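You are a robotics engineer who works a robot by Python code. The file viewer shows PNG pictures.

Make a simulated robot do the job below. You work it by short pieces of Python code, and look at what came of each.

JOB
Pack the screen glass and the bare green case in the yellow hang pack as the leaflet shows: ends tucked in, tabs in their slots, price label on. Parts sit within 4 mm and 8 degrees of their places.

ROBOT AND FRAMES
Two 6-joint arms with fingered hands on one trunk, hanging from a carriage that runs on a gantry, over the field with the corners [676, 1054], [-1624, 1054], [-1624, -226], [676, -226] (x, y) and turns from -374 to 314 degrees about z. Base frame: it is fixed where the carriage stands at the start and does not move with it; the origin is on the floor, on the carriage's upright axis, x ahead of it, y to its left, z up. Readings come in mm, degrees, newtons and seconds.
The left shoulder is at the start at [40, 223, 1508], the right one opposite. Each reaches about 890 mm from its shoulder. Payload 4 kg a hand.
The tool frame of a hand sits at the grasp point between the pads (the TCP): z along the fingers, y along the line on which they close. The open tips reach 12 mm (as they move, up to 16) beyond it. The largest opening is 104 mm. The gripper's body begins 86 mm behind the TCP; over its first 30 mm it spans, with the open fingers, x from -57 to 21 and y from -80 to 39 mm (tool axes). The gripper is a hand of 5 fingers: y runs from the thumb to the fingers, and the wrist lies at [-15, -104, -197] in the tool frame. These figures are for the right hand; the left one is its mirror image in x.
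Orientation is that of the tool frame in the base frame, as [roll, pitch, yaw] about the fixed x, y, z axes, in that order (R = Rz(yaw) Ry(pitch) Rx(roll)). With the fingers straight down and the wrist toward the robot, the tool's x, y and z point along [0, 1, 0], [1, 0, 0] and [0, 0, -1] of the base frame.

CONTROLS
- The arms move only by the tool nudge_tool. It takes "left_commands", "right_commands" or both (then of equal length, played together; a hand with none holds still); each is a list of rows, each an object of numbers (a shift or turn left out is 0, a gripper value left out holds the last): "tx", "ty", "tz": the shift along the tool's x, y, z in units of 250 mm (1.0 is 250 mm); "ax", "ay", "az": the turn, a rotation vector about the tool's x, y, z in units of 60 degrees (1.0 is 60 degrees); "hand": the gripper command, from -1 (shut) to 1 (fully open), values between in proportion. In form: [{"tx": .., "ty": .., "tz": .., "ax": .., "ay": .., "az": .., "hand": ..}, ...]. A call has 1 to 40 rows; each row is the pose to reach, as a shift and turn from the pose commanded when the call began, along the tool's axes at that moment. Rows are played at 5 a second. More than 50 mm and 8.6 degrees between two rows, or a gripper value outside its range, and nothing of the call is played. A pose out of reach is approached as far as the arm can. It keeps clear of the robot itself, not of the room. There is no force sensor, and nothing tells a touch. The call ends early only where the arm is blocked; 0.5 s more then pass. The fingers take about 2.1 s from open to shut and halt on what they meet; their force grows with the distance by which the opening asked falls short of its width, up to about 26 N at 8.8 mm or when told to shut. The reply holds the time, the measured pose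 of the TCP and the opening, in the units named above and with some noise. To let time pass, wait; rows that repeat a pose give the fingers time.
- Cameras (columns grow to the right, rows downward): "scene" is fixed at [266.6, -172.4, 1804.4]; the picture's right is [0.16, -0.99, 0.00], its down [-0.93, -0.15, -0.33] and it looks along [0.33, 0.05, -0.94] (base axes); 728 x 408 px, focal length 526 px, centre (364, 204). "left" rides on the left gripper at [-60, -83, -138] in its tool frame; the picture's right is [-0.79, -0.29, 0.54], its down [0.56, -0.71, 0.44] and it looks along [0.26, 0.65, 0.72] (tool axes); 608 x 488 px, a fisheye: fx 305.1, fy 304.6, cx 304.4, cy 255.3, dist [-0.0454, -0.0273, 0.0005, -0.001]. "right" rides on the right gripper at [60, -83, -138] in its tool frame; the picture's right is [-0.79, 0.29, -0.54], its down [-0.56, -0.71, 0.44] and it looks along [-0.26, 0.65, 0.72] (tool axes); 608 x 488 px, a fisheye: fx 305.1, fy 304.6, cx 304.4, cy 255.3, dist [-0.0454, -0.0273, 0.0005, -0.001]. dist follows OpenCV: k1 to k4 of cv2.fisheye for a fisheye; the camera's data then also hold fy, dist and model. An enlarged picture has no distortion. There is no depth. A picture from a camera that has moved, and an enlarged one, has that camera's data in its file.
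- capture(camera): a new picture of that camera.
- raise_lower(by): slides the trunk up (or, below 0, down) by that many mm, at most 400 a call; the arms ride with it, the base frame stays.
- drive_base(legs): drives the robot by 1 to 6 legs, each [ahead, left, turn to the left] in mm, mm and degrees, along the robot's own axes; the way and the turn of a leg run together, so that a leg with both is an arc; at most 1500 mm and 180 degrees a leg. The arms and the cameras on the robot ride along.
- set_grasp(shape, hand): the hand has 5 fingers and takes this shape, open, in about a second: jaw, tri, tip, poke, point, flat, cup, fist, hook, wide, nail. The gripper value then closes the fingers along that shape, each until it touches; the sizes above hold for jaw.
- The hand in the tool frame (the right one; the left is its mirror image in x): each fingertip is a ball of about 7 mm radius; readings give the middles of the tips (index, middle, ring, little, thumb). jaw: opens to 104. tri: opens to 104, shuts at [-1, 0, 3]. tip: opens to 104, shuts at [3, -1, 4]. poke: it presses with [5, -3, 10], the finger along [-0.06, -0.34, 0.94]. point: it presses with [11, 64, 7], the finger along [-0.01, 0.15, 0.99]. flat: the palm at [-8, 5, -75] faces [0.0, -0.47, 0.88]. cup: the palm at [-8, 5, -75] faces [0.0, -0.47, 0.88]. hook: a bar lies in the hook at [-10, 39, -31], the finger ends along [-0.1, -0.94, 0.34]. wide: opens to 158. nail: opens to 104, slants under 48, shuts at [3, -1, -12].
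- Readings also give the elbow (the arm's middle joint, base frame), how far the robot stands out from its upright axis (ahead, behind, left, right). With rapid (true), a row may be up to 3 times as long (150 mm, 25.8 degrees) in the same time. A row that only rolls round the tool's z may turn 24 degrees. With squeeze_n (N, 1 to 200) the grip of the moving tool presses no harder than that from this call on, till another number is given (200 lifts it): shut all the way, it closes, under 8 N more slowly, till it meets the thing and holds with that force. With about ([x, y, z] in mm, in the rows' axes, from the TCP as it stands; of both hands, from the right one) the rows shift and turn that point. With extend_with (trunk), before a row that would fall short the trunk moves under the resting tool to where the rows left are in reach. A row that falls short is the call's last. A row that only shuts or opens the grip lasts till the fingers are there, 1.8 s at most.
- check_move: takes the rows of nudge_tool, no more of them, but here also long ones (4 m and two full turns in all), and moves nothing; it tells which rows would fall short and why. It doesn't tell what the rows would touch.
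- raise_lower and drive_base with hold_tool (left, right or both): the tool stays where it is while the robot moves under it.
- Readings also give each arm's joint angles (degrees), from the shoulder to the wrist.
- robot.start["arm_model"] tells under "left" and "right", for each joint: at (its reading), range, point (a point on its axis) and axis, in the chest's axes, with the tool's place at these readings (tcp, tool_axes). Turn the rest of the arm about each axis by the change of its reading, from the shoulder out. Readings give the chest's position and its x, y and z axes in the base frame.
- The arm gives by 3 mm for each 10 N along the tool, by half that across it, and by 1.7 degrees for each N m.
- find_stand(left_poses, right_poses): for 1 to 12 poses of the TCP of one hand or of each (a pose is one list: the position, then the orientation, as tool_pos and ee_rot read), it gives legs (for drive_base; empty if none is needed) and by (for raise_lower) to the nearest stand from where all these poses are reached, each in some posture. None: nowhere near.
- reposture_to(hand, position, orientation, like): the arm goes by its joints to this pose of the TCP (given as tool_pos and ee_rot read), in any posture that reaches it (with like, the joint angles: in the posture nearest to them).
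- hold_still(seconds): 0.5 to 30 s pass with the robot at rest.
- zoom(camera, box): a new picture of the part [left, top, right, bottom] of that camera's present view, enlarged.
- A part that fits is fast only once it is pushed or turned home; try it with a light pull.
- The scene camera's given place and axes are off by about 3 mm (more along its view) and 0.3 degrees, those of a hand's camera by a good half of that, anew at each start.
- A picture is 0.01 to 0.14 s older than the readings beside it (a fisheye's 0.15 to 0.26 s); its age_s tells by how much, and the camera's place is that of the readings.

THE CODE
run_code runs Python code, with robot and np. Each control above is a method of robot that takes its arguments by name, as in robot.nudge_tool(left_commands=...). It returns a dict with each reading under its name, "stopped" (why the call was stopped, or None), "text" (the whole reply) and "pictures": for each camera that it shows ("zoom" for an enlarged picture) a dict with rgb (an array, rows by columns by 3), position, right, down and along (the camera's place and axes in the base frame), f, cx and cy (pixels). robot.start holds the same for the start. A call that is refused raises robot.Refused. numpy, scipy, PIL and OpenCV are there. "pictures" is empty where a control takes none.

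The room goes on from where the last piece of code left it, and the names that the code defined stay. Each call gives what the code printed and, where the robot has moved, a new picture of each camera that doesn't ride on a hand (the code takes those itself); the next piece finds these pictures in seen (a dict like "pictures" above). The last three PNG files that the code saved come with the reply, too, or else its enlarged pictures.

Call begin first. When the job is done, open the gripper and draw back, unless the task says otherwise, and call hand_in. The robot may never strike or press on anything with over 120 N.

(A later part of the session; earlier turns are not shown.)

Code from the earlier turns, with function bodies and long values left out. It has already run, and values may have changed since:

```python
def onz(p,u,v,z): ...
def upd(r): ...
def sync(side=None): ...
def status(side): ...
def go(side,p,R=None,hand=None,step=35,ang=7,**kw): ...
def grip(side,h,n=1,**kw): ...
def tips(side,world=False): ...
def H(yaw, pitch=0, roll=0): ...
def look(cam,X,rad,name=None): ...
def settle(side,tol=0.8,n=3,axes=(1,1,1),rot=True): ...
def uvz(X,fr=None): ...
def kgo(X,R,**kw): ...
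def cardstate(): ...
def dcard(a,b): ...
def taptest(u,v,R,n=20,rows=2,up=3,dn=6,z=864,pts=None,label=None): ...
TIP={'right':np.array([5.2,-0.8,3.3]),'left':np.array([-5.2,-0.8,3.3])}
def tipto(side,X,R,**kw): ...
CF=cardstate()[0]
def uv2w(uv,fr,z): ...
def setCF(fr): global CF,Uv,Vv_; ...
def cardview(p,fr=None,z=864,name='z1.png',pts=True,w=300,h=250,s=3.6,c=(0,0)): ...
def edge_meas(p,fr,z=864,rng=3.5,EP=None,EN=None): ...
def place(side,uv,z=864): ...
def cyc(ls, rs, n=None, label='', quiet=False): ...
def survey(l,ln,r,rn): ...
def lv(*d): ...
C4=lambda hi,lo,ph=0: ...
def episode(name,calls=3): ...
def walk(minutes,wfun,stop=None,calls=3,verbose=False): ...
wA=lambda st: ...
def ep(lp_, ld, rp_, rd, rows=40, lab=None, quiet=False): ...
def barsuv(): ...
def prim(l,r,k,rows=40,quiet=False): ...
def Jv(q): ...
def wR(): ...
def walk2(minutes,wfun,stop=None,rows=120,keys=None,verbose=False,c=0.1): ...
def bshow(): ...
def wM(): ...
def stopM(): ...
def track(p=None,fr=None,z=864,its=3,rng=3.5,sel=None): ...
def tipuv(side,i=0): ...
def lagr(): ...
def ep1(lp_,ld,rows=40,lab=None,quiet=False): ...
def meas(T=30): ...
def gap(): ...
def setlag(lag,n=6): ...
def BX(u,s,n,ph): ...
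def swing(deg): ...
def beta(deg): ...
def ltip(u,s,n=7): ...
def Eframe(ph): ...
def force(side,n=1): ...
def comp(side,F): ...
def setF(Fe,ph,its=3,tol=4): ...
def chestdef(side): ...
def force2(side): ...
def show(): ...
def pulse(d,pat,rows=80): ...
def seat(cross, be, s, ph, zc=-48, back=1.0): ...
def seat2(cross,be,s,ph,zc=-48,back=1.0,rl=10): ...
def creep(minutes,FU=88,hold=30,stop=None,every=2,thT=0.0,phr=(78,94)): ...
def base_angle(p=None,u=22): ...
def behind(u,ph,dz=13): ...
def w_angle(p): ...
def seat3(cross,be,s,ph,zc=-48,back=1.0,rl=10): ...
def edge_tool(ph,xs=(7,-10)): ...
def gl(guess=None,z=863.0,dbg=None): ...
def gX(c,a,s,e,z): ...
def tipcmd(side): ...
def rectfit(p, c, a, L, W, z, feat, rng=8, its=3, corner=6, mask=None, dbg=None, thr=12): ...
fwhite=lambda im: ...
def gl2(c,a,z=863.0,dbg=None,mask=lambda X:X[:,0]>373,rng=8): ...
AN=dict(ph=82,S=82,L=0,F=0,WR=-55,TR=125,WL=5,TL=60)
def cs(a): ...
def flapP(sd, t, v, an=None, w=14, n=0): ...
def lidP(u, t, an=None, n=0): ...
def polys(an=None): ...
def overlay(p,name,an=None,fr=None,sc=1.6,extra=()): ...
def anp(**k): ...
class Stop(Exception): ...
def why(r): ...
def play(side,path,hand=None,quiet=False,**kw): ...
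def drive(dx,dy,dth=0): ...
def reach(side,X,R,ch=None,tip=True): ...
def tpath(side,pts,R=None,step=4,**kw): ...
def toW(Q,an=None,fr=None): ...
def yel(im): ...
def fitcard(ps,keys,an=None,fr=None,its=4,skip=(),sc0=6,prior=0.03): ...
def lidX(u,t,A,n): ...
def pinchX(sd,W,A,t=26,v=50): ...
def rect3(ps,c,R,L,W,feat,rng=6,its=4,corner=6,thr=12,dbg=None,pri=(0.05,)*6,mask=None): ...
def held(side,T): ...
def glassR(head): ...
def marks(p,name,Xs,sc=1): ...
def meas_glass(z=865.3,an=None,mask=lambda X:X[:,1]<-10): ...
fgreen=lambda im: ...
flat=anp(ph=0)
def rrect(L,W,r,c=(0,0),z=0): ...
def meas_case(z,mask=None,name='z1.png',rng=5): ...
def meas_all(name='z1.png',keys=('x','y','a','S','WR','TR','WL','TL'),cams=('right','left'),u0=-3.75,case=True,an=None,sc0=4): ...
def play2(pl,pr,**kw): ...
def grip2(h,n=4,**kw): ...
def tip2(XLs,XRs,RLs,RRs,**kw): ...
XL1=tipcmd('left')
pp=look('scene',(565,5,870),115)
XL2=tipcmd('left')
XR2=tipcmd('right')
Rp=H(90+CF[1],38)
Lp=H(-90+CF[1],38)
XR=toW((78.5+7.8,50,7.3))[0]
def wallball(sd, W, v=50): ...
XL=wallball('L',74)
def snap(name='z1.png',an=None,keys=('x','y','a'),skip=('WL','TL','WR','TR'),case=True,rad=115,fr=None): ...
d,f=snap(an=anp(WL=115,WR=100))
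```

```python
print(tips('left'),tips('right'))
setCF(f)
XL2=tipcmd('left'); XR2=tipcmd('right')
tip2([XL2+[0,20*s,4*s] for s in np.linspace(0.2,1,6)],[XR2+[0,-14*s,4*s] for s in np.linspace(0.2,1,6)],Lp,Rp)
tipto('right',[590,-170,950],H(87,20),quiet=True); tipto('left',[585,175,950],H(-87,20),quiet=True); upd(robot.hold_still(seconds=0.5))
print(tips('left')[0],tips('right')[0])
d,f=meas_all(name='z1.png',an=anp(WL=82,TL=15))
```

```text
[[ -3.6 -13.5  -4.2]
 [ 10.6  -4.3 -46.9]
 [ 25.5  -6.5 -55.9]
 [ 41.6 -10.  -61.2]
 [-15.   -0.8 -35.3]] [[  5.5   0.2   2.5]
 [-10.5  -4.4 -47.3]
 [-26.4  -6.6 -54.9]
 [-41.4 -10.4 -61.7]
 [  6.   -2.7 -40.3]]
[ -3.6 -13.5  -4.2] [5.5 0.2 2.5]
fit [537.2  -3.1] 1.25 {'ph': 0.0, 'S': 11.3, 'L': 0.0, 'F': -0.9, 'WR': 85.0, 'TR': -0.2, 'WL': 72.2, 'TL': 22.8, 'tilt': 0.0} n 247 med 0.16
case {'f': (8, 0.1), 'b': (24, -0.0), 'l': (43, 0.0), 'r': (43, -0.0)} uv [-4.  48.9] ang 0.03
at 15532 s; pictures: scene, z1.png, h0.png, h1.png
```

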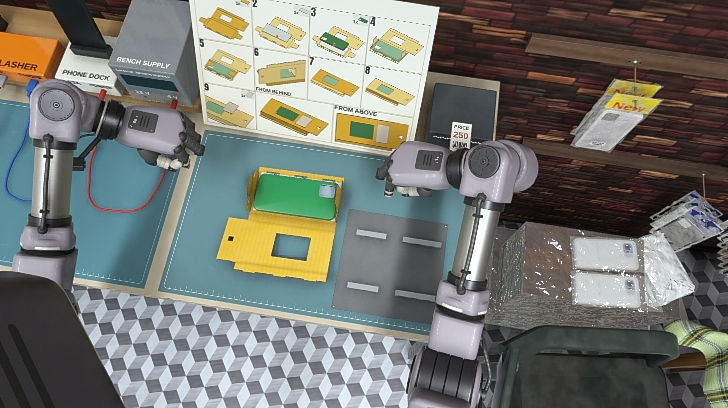

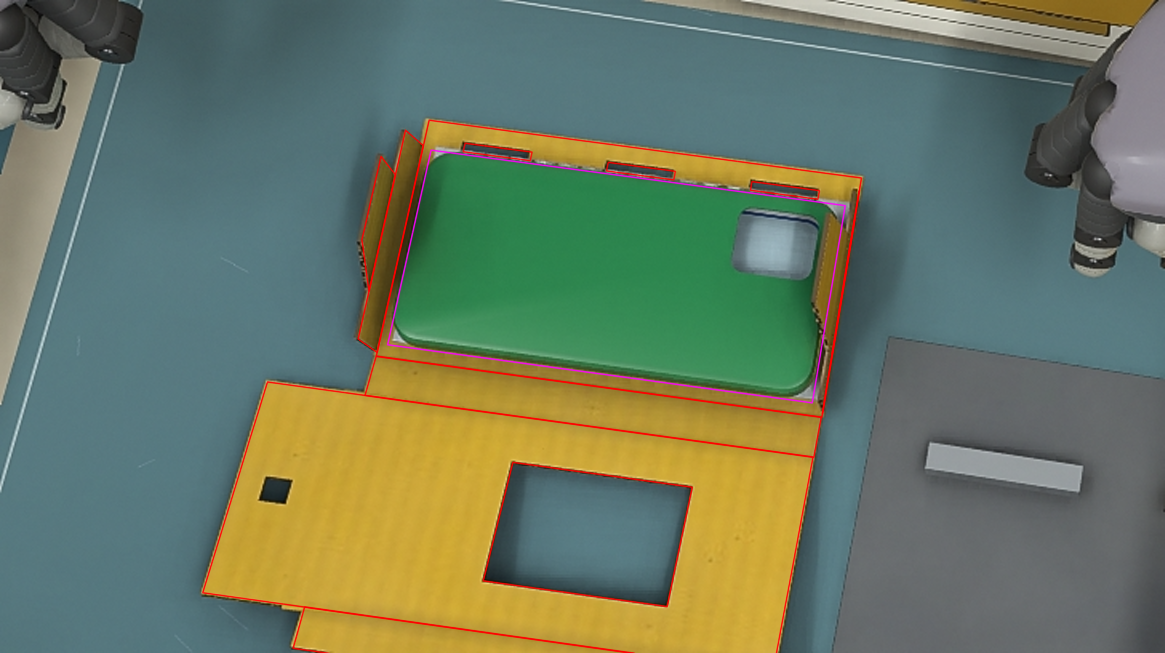

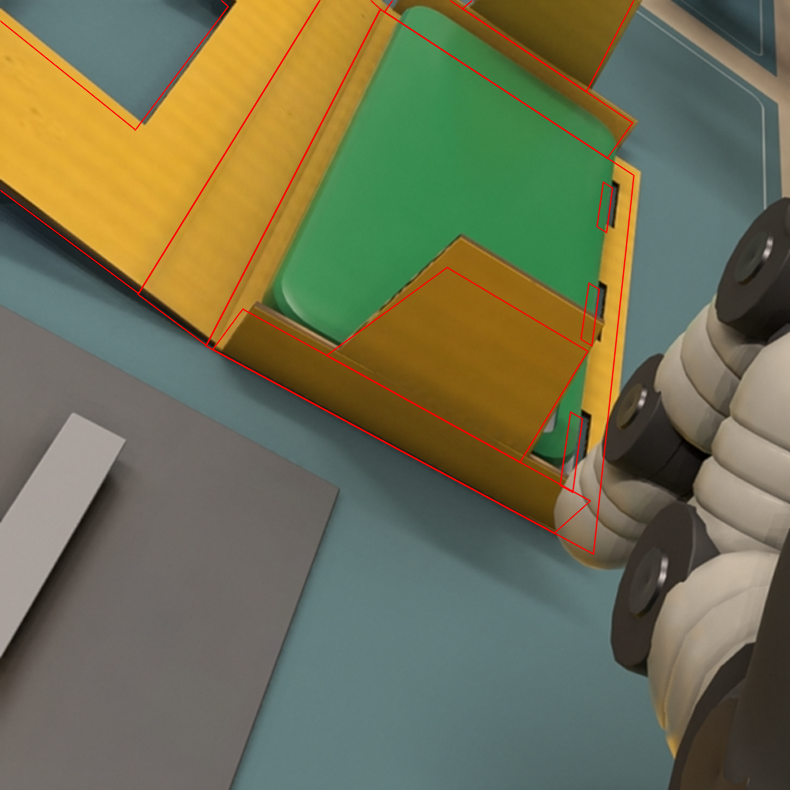

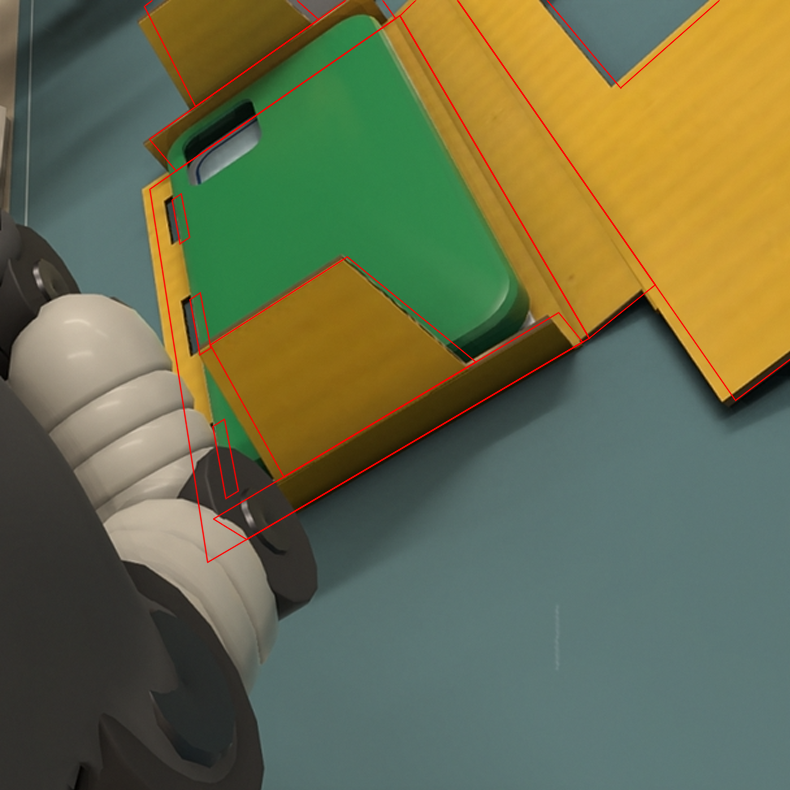

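```python
AN.update(d); AN.update(WR=90,TR=10); setCF(f)
tipto('left',[570,220,985],H(-87,20),quiet=True)
upd(robot.set_grasp(shape='tri',hand='left')); grip('left',1,4); upd(robot.set_grasp(shape='poke',hand='left')); grip('left',-1,3); upd(robot.hold_still(seconds=1)); print(tips('left'))
assert np.linalg.norm(tips('left')[0]-TIP['left'])<3
Rp=H(90+CF[1],36); Lp=H(-90+CF[1],36)
XR=toW((78.5+7.8,50,7.3))[0]; XL=wallball('L',74)
tipto('right',XR+[0,-18,30],Rp,quiet=True); tipto('right',XR+[0,-8,0],Rp,step=6,quiet=True); settle('right'); tipto('right',XR+[0,-1.5,0],Rp,step=2)
tipto('left',XL+[0,18,30],Lp,quiet=True); tipto('left',XL+[0,6,0],Lp,step=6,quiet=True); settle('left')
tpath('left',[wallball('L',W) for W in np.arange(74,117,6)],Lp,step=1.5); upd(robot.hold_still(seconds=0.5))
d,f=snap(an=anp(WL=112,WR=100)); look('left',XL,55,'z2.png'); look('right',XR,55,'z3.png'); print(tips('left',True)[0],tips('right',True)[0])
```

```text
[[ -5.6   0.2   3.7]
 [  9.5  -4.  -47.1]
 [ 26.4  -6.6 -54.6]
 [ 41.7 -10.2 -62.4]
 [ -6.4  -3.2 -40.9]]
right pos [593.  -90.9 872.6] rot [ 144.1    0.  -178.8] w 0.2 err [-0.9  0.1  1.4] J [ 36.5   3.9   0.   55.9  76.1 -94.9 -89. ] t 15541.9
left pos [591.3  87.7 877. ] rot [144.2   0.1   1.2] w 0.1 err [ 1.3  0.6 -1. ] J [ 31.3   6.9   0.   65.3  78.9 -92.6 -83.7] t 15547.7
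fit [538.8  -6.9] 0.51 {'ph': 0.0, 'S': 11.3, 'L': 0.0, 'F': -0.9, 'WR': 100.0, 'TR': 10.0, 'WL': 112.0, 'TL': 22.8, 'tilt': 0.0} n 122 med 0.33
case {'f': (2, 0.6), 'b': (24, 0.0), 'l': (43, -0.0), 'r': (43, 0.0)} uv [-4.5 49. ] ang -0.1
[586.6  87.9 874.4] [588.1 -93.1 869.6]
at 15549 s; pictures: scene, z1.png, z2.png, z3.png
```

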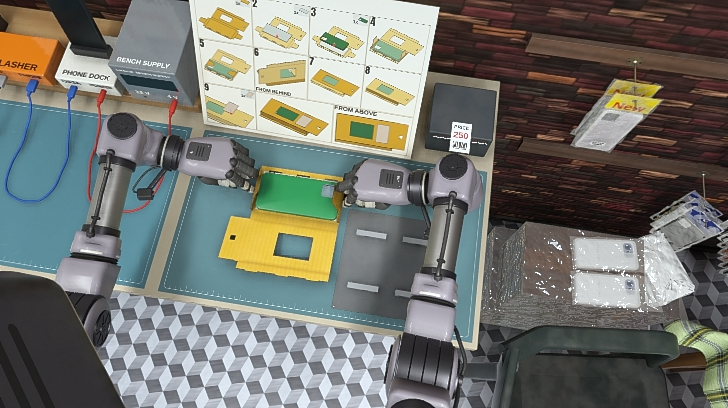

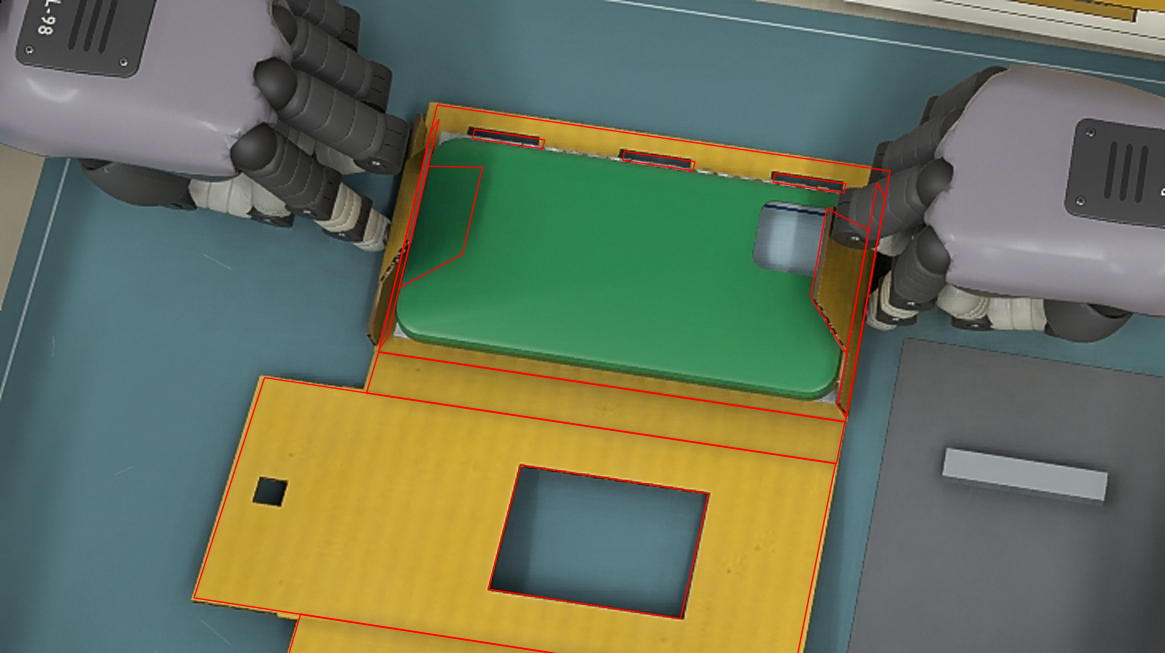

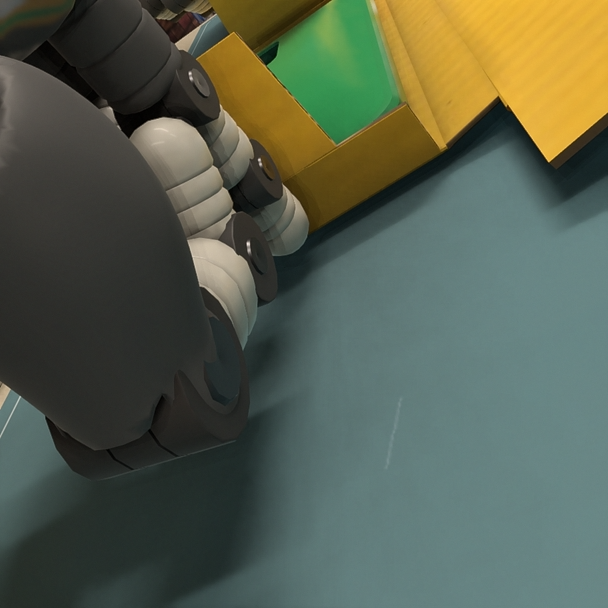

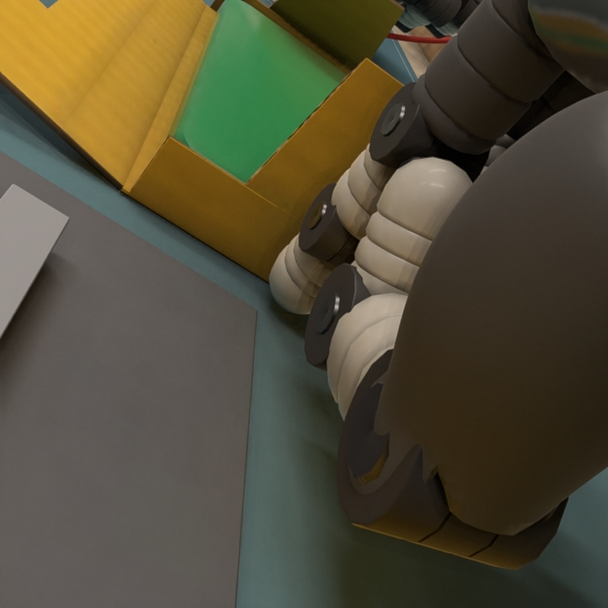

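```python
setCF(f)
X=tipcmd('left'); tipto('left',X+[0,-7,0.5],Lp,step=1.2); upd(robot.hold_still(seconds=1.5))
d,f=snap('z0.png',an=anp(WL=112,WR=105)); print(tips('left',True)[0],tips('right',True)[0],force('left'))
setCF(f)
XL2=tipcmd('left'); XR2=tipcmd('right')
tip2([XL2+[0,22*s,2*s] for s in np.linspace(0.1,1,10)],[XR2+[0,-14*s,4*s] for s in np.linspace(0.1,1,10)],Lp,Rp)
tipto('right',[590,-170,950],H(87,20),quiet=True); tipto('left',[585,175,950],H(-87,20),quiet=True); upd(robot.hold_still(seconds=0.5))
d,f=meas_all(name='z1.png',an=anp(WL=80,TL=25,WR=92,TR=15),cams=('left',))
```

```text
left pos [591.4  83.3 877.6] rot [144.3   0.    1.2] w 0.1 err [ 1.4  3.2 -0.9] J [ 31.    6.3   0.   66.3  78.3 -92.5 -83. ] t 15550.1
fit [538.6  -5.6] 0.34 {'ph': 0.0, 'S': 11.3, 'L': 0.0, 'F': -0.9, 'WR': 105.0, 'TR': 10.0, 'WL': 112.0, 'TL': 22.8, 'tilt': 0.0} n 125 med 0.29
case {'f': (0, -0.1), 'b': (15, -0.0), 'l': (43, -0.0), 'r': (43, 0.0)} uv [-8.9 48.8] ang 0.19
[587.1  88.2 873.8] [586.9 -91.4 869.5] [ -8.5 -16.4   8.9]
fit [537.   -6.5] 0.63 {'ph': 0.0, 'S': 11.9, 'L': 0.0, 'F': -0.9, 'WR': 85.1, 'TR': 15.0, 'WL': 78.6, 'TL': 22.7, 'tilt': 0.0} n 213 med 0.16
case {'f': (9, -2.3), 'b': (24, 0.0), 'l': (43, 0.0), 'r': (43, -0.0)} uv [-6.  48.8] ang 0.19
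at 15557 s; pictures: scene, z0.png, z1.png, h0.png
```

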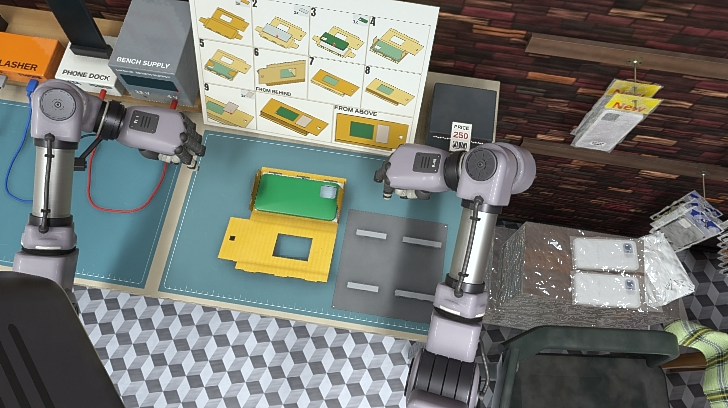

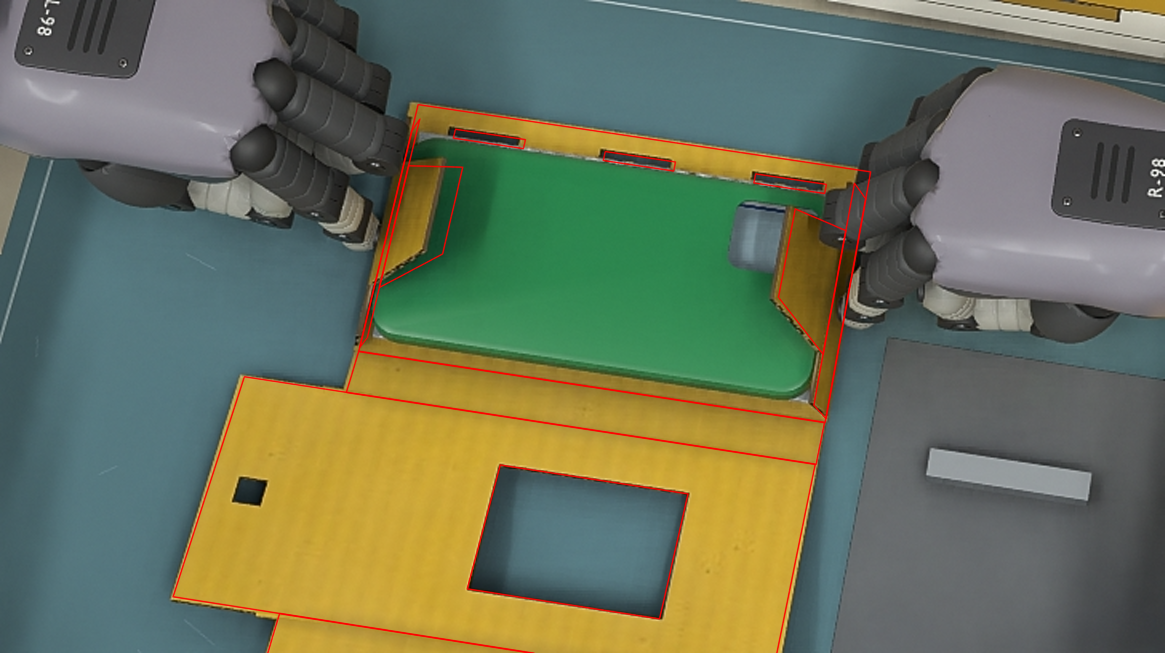

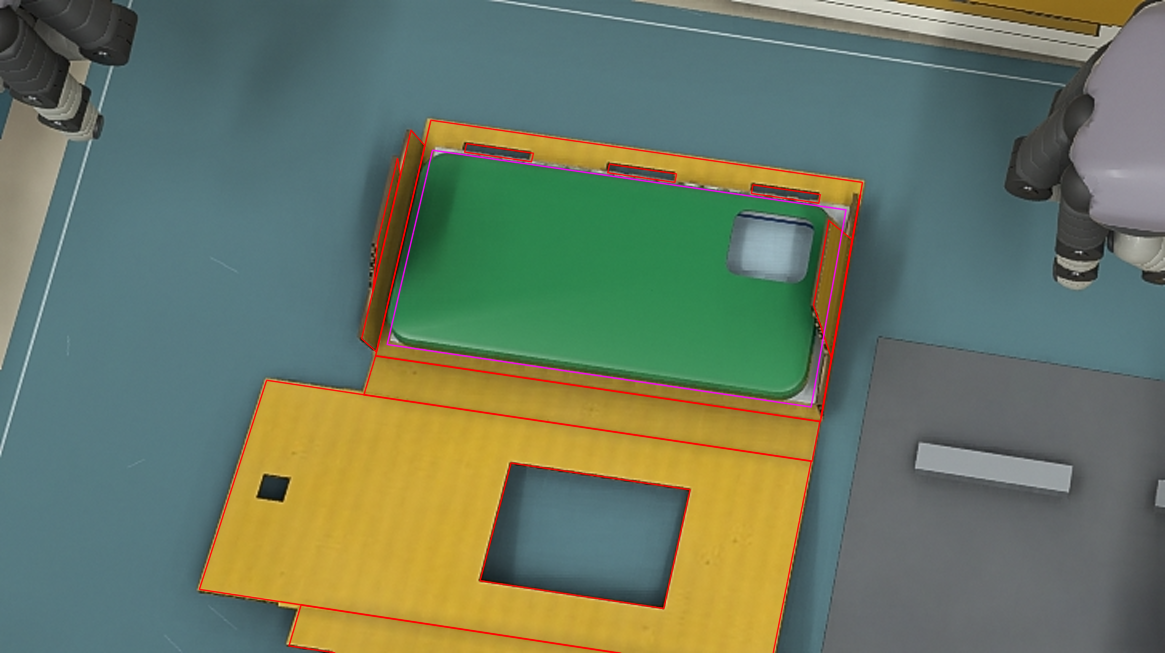

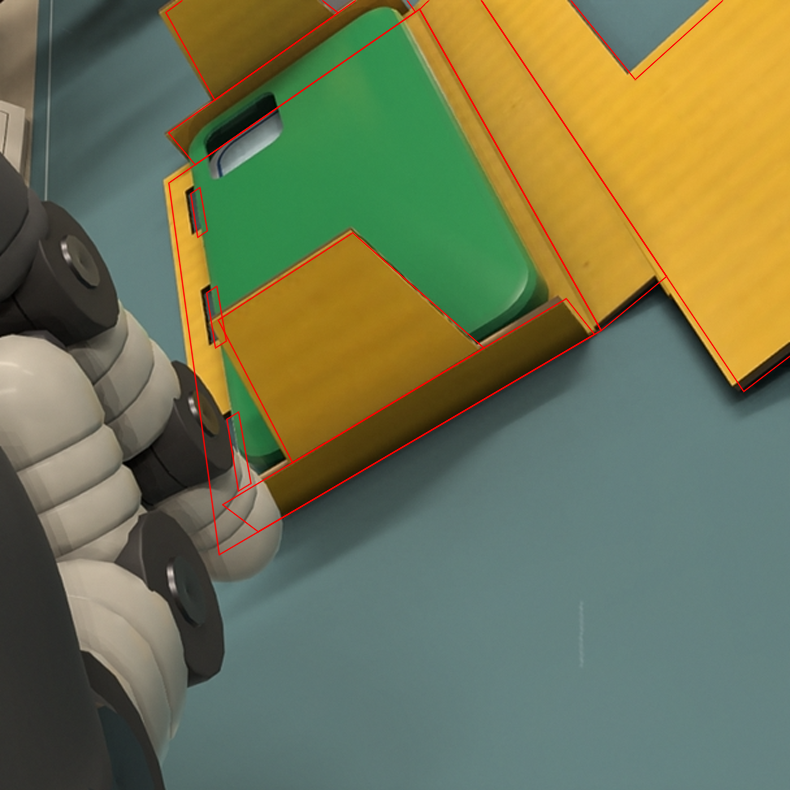

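```python
AN.update(d); AN.update(WR=88,TR=12); setCF(f)
ps=meas_all.ps
for px in ((812,250),(732,243),(772,212),(768,281)): print(uvz(onz(ps,px[0]/1.6,px[1]/1.6,875.5)).round(1))
Lp=H(-88,34)
Xh=toW((52,69,14.5))[0]; print(Xh,reach('left',Xh,Lp),reach('left',Xh+[0,0,50],Lp))
```

```text
[ 66.2  66.7 875.5]
[ 36.9  64.9 875.5]
[ 49.2  79.1 875.5]
[ 52.4  52.4 875.5]
[606.6 -57.8 876. ] ([36, -10, 0, 58, 62, -84, -83], 0.0) ([35, -11, 0, 69, 61, -88, -74], 0.0)
at 15557 s; pictures: none, as the robot has not moved
```

```python
tipto('right',[585,-215,965],H(87,20),quiet=True); drive(0,-18)
Xh=toW((53,64,15))[0]
tipto('left',Xh+[0,40,75],Lp,quiet=True); tipto('left',Xh+[0,0,25],Lp,step=15,quiet=True); settle('left'); tipto('left',Xh,Lp,step=3,quiet=True); settle('left')
print(uvz(tips('left',True)[0]))
def case_uv():
    pp=look('scene',toW((-10,25,8),flat)[0],115); d,f=fitcard([pp],['x','y','a'],skip=('WL','TL','WR','TR'),sc0=2,its=3)
    return pp,f
for uu in (58,59.5,61,62,63):
    tipto('left',toW((uu,64,15))[0],Lp,step=1,quiet=True); upd(robot.hold_still(seconds=0.5))
    t=uvz(tips('left',True)[0]); print(uu,t)
    if t[0]>61.2: break
X=tipcmd('left'); tipto('left',X+[0,5,1],Lp,step=2,quiet=True); tipto('left',X+[0,6,25],Lp,step=6,quiet=True); tipto('left',X+[0,50,80],Lp,quiet=True); tipto('left',[585,175,965],H(-87,20),quiet=True); upd(robot.hold_still(seconds=0.5))
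d,f=meas_all(name='z1.png',cams=())
```

```text
['robot x, y, heading: [36.4, -20.1, -1.2]', 'chest position: [36.4, -20.8, 1305.3]'] []
left pos [591.  160.9 950. ] rot [159.8   0.    2.7] w 0.1 err [0. 0. 0.] J [  31.8   14.5    0.    84.2   72.7 -102.1  -66.6] t 15559.2
right pos [ 588.1 -231.3  967.2] rot [160.2  -0.1 177. ] w 0.2 err [0. 0. 0.] J [  34.9   15.5    0.    82.1   74.3 -105.   -66.7] t 15559.2
[ 53.1  64.7 877.8]
58 [ 54.2  65.5 878.8]
59.5 [ 63.1  64.4 877.9]
fit [537.2  -9.6] 0.32 {'ph': 0.0, 'S': 11.7, 'L': 0.0, 'F': -0.9, 'WR': 83.3, 'TR': 12.0, 'WL': 78.5, 'TL': 22.6, 'tilt': 0.0} n 214 med 0.22
case {'f': (24, 0.3), 'b': (24, 0.2), 'l': (43, -0.0), 'r': (43, 0.0)} uv [-5.6 46.2] ang -0.66
at 15575 s; pictures: scene, z1.png
```

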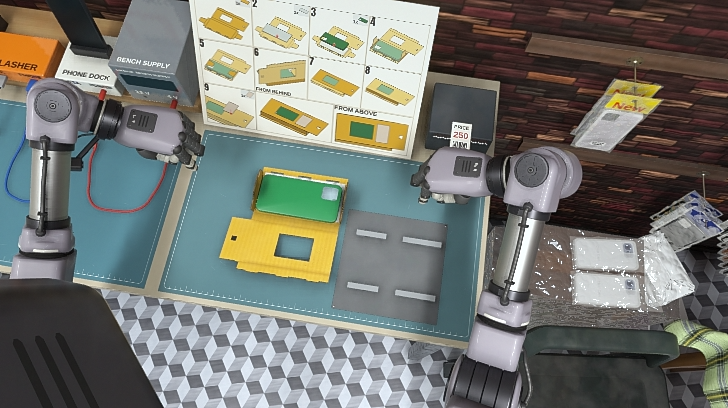

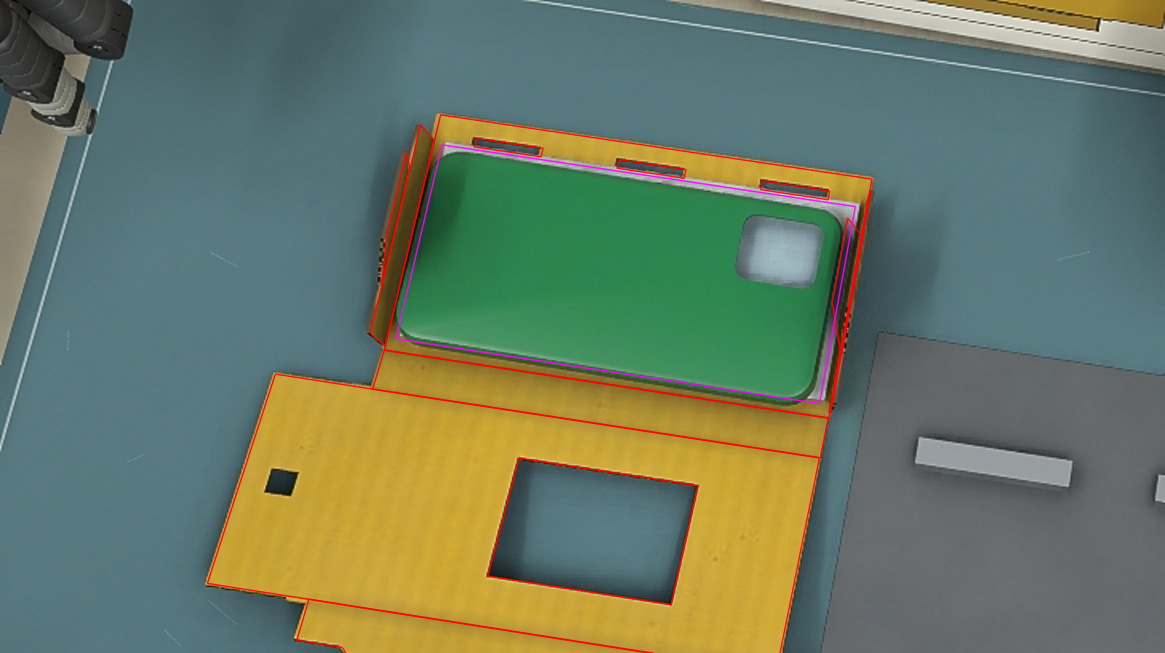

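```python
AN.update(d); setCF(f)
drive(0,25)
Rp=H(88,24)
X0=toW((-2,-4,11.5))[0]; print(X0,reach('right',X0,Rp))
tipto('right',X0+[0,-30,80],Rp,quiet=True); tipto('right',X0+[0,0,25],Rp,step=15,quiet=True); settle('right'); tipto('right',X0,Rp,step=4,quiet=True); settle('right')
print(uvz(tips('right',True)[0]))
def case_fit(rad=115,mask=None):
    pp=look('scene',toW((-10,25,8),flat)[0],rad); d,f=fitcard([pp],['x','y','a'],skip=('WL','TL','WR','TR'),sc0=2,its=3)
    c2,a2,info=rectfit(pp,toW((-4.5,48,0),flat,f)[0],f[1]-90,154,75.6,869.8,fgreen,corner=14,thr=8,rng=5,mask=mask); uv=uvz(np.r_[c2,0],f)[:2]; print('case',info,'uv',uv,'ang',round(a2+90-f[1],2)); case_fit.p=pp
    return uv,f
v=-4
for k in range(12):
    v+=(3 if k==0 else 1); tipto('right',toW((-2,v,11.5))[0],Rp,step=0.7,quiet=True)
    t=uvz(tips('right',True)[0]); print(v,t)
    if t[1]>0.5:
        uv,f=case_fit(mask=lambda X:X[:,1]>15)
        if uv[1]>48.7: break
overlay(case_fit.p,'z1.png',fr=f)
```

```text
['robot x, y, heading: [38.4, 4.8, -1.2]', 'chest position: [37.3, 4.7, 1305.7]'] []
left pos [585.9 198.8 965.4] rot [160.1   0.    3. ] w 0.1 err [0. 0. 0.] J [  31.5   16.9    0.    86.8   75.4 -102.8  -64.4] t 15576.8
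right pos [ 588.1 -206.6  968. ] rot [160.2  -0.1 176.9] w 0.2 err [0. 0. 0.] J [  34.9   15.5    0.    82.1   74.3 -105.   -66.7] t 15576.8
[533.2  -7.6 873. ] ([22, -11, 0, 86, 51, -97, -74], 0.0)
[ -2.6  -4.2 873.3]
-1 [ -2.8  -2.1 872.7]
0 [ -2.9  -2.1 872.8]
1 [ -2.5  -0.8 873.3]
2 [ -3.6  -0.  873.9]
3 [ -4.2   0.5 872.9]
4 [ -4.5   2.6 874.8]
fit [537.1  -9.3] 0.43 {'ph': 0.0, 'S': 11.7, 'L': 0.0, 'F': -0.9, 'WR': 83.3, 'TR': 12.0, 'WL': 78.5, 'TL': 22.6, 'tilt': 0.0} n 110 med 0.19
case {'f': (0, None), 'b': (24, 0.0), 'l': (15, 0.0), 'r': (15, -0.0)} uv [-5.4 46.1] ang -0.88
5 [ -5.4   3.2 873.8]
fit [537.1  -9.3] 0.43 {'ph': 0.0, 'S': 11.7, 'L': 0.0, 'F': -0.9, 'WR': 83.3, 'TR': 12.0, 'WL': 78.5, 'TL': 22.6, 'tilt': 0.0} n 110 med 0.18
case {'f': (0, None), 'b': (24, -0.0), 'l': (15, 0.0), 'r': (15, 0.0)} uv [-5.4 46.1] ang -0.91
6 [ -4.    3.4 873.9]
fit [537.2  -9.3] 0.35 {'ph': 0.0, 'S': 11.7, 'L': 0.0, 'F': -0.9, 'WR': 83.3, 'TR': 12.0, 'WL': 78.5, 'TL': 22.6, 'tilt': 0.0} n 110 med 0.2
case {'f': (0, None), 'b': (24, -0.0), 'l': (15, -0.0), 'r': (15, 0.0)} uv [-5.4 46.2] ang -0.82
7 [ -3.6   4.6 872.4]
fit [537.2  -9.3] 0.37 {'ph': 0.0, 'S': 11.7, 'L': 0.0, 'F': -0.9, 'WR': 83.3, 'TR': 12.0, 'WL': 78.5, 'TL': 22.6, 'tilt': 0.0} n 106 med 0.19
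case {'f': (0, None), 'b': (24, 0.0), 'l': (15, 0.0), 'r': (15, -0.0)} uv [-5.4 47.5] ang -0.63
8 [ -2.8   5.7 873.1]
fit [537.2  -9.3] 0.42 {'ph': 0.0, 'S': 11.7, 'L': 0.0, 'F': -0.9, 'WR': 83.3, 'TR': 12.0, 'WL': 78.5, 'TL': 22.6, 'tilt': 0.0} n 106 med 0.18
case {'f': (0, None), 'b': (24, 0.0), 'l': (15, 0.0), 'r': (15, 0.0)} uv [-5.4 48.5] ang -0.28
9 [ -3.3   7.9 872.6]
fit [537.2  -9.4] 0.34 {'ph': 0.0, 'S': 11.7, 'L': 0.0, 'F': -0.9, 'WR': 83.3, 'TR': 12.0, 'WL': 78.5, 'TL': 22.6, 'tilt': 0.0} n 104 med 0.18
case {'f': (0, None), 'b': (24, 0.0), 'l': (15, 0.0), 'r': (15, -0.0)} uv [-5.4 49.3] ang -0.01
at 15591 s; pictures: scene, z1.png
```

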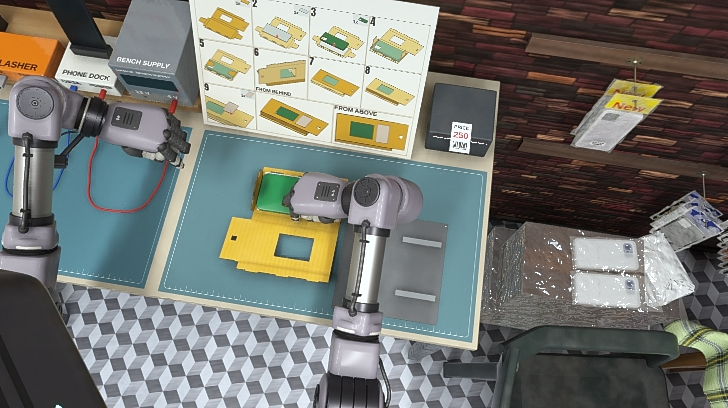

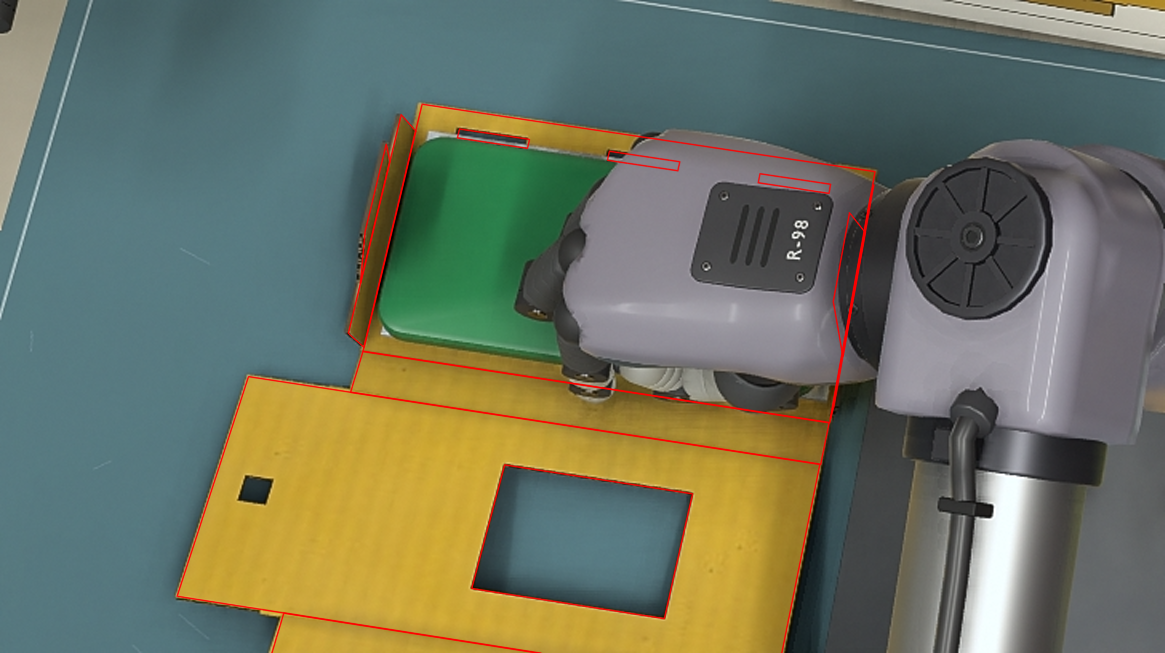

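```python
X=tipcmd('right'); tipto('right',X+[-7,0,1],Rp,step=2,quiet=True); tipto('right',X+[-10,0,30],Rp,step=6,quiet=True); tipto('right',X+[0,-40,90],Rp,quiet=True); tipto('right',[588,-170,955],H(88,22),quiet=True); upd(robot.hold_still(seconds=0.5))
d,f=meas_all(name='z0.png',cams=()); AN.update(d); setCF(f)
Rp=H(90+CF[1],24); Lp=H(-90+CF[1],24)
def tongueball(sd,W,A,t=23,n=-7.75): return toW(flapP(sd,t,50,anp(**{'W'+sd:W,'T'+sd:A-W}),n=n))[0]
XR=tongueball('R',85,85,n=-16); XL=tongueball('L',79,98,n=-16)
tipto('right',XR+[0,-15,25],Rp,quiet=True); tipto('right',XR,Rp,step=6,quiet=True); tipto('left',XL+[0,15,25],Lp,quiet=True); tipto('left',XL,Lp,step=6,quiet=True); settle('left'); settle('right')
ss=np.linspace(0,1,20)
tip2([tongueball('L',79+17*min(1,3*s),98+80*s) for s in ss],[tongueball('R',85+13*min(1,3*s),88+90*s) for s in ss],Lp,Rp)
XL2=tipcmd('left'); XR2=tipcmd('right'); print(uvz(XL2),uvz(XR2))
tip2([XL2+[0,0,-1.5]]*6,[XR2+[0,0,-1.5]]*6,Lp,Rp); upd(robot.hold_still(seconds=1))
print(uvz(tips('left',True)[0]),uvz(tips('right',True)[0]))
d,f=snap('z1.png',an=anp(WL=95,TL=85,WR=97,TR=83),case=False); look('left',XL2,60,'z2.png'); look('right',XR2,60,'z3.png');
```

```text
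fit [537.2  -9.6] 0.2 {'ph': 0.0, 'S': 11.8, 'L': 0.0, 'F': -0.9, 'WR': 84.5, 'TR': 8.8, 'WL': 77.4, 'TL': 23.9, 'tilt': 0.0} n 219 med 0.22
case {'f': (24, 0.1), 'b': (24, 0.2), 'l': (43, 0.0), 'r': (43, -0.0)} uv [-5.6 49.9] ang 0.37
[-61.8  50.  884. ] [ 53.8  50.  883.9]
[-71.   51.3 882.5] [ 51.1  50.2 880.7]
fit [537.2  -9.5] 0.18 {'ph': 0.0, 'S': 11.8, 'L': 0.0, 'F': -0.9, 'WR': 97.0, 'TR': 83.0, 'WL': 95.0, 'TL': 85.0, 'tilt': 0.0} n 122 med 0.24
at 15612 s; pictures: scene, z1.png, z2.png, z3.png
```

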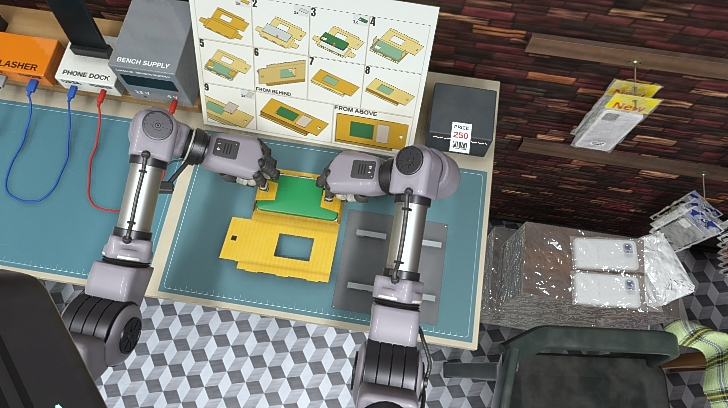

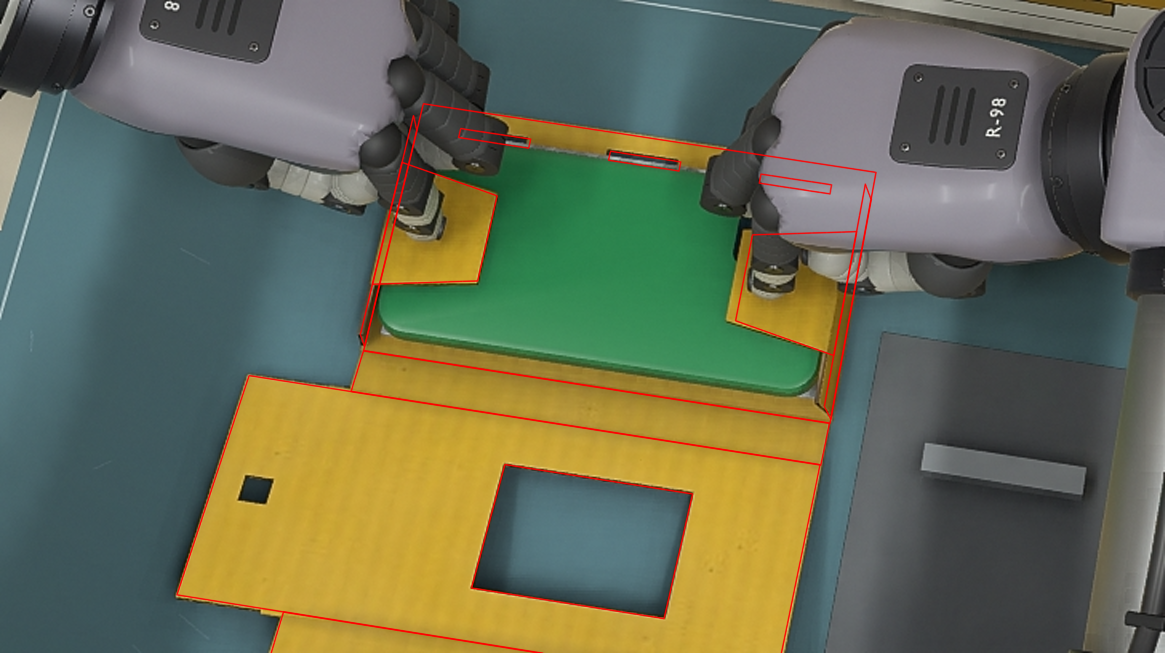

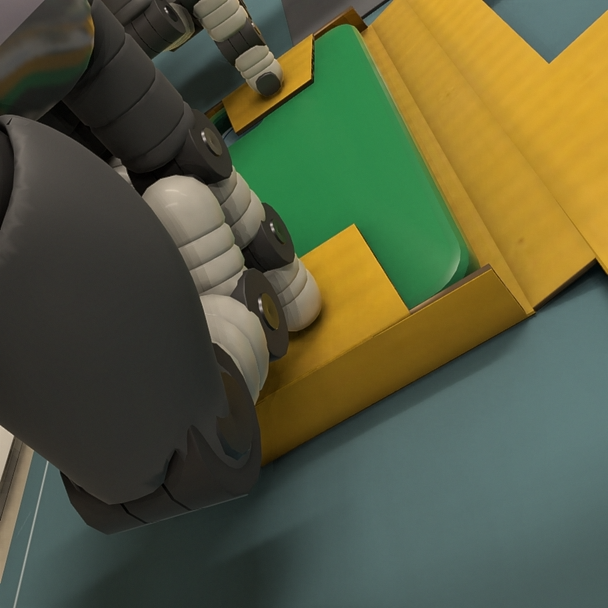

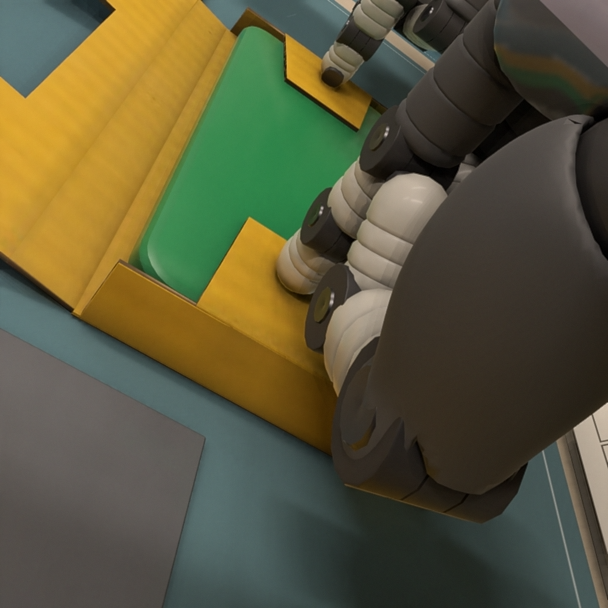

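```python
tip2([XL2+[0,-3*s,-1.5-2.5*s] for s in np.linspace(.2,1,5)],[XR2+[0,0,-1.5-1.5*s] for s in np.linspace(.2,1,5)],Lp,Rp); upd(robot.hold_still(seconds=3))
print(uvz(tips('left',True)[0]),uvz(tips('right',True)[0]),force('left'),force('right'))
tip2([XL2+[0,8*s,-3+33*s] for s in np.linspace(.1,1,12)],[XR2+[0,-8*s,-3+33*s] for s in np.linspace(.1,1,12)],Lp,Rp)
tipto('right',[588,-170,945],H(88,22),quiet=True); tipto('left',[585,170,945],H(-88,22),quiet=True); upd(robot.hold_still(seconds=0.5))
print(tips('left')[0],tips('right')[0])
d,f=meas_all(name='z1.png',keys=('x','y','a','S'),an=anp(WL=80,TL=70,WR=87,TR=60),sc0=2)
```

```text
[-66.3  51.5 881.1] [ 50.5  50.1 880.6] [-8.1 -1.3 -4.2] [-8.7 -4.1 -0.8]
[-5.1  0.2  2.7] [ 4.4 -1.3  2.9]
fit [537.2  -9.5] 0.27 {'ph': 0.0, 'S': 12.0, 'L': 0.0, 'F': -0.9, 'WR': 87.0, 'TR': 60.0, 'WL': 80.0, 'TL': 70.0, 'tilt': 0.0} n 200 med 0.22
case {'f': (22, -0.1), 'b': (2, -2.4), 'l': (43, -0.0), 'r': (43, 0.0)} uv [ 1.5 49.9] ang 0.24
at 15622 s; pictures: scene, z1.png, h0.png, h1.png
```

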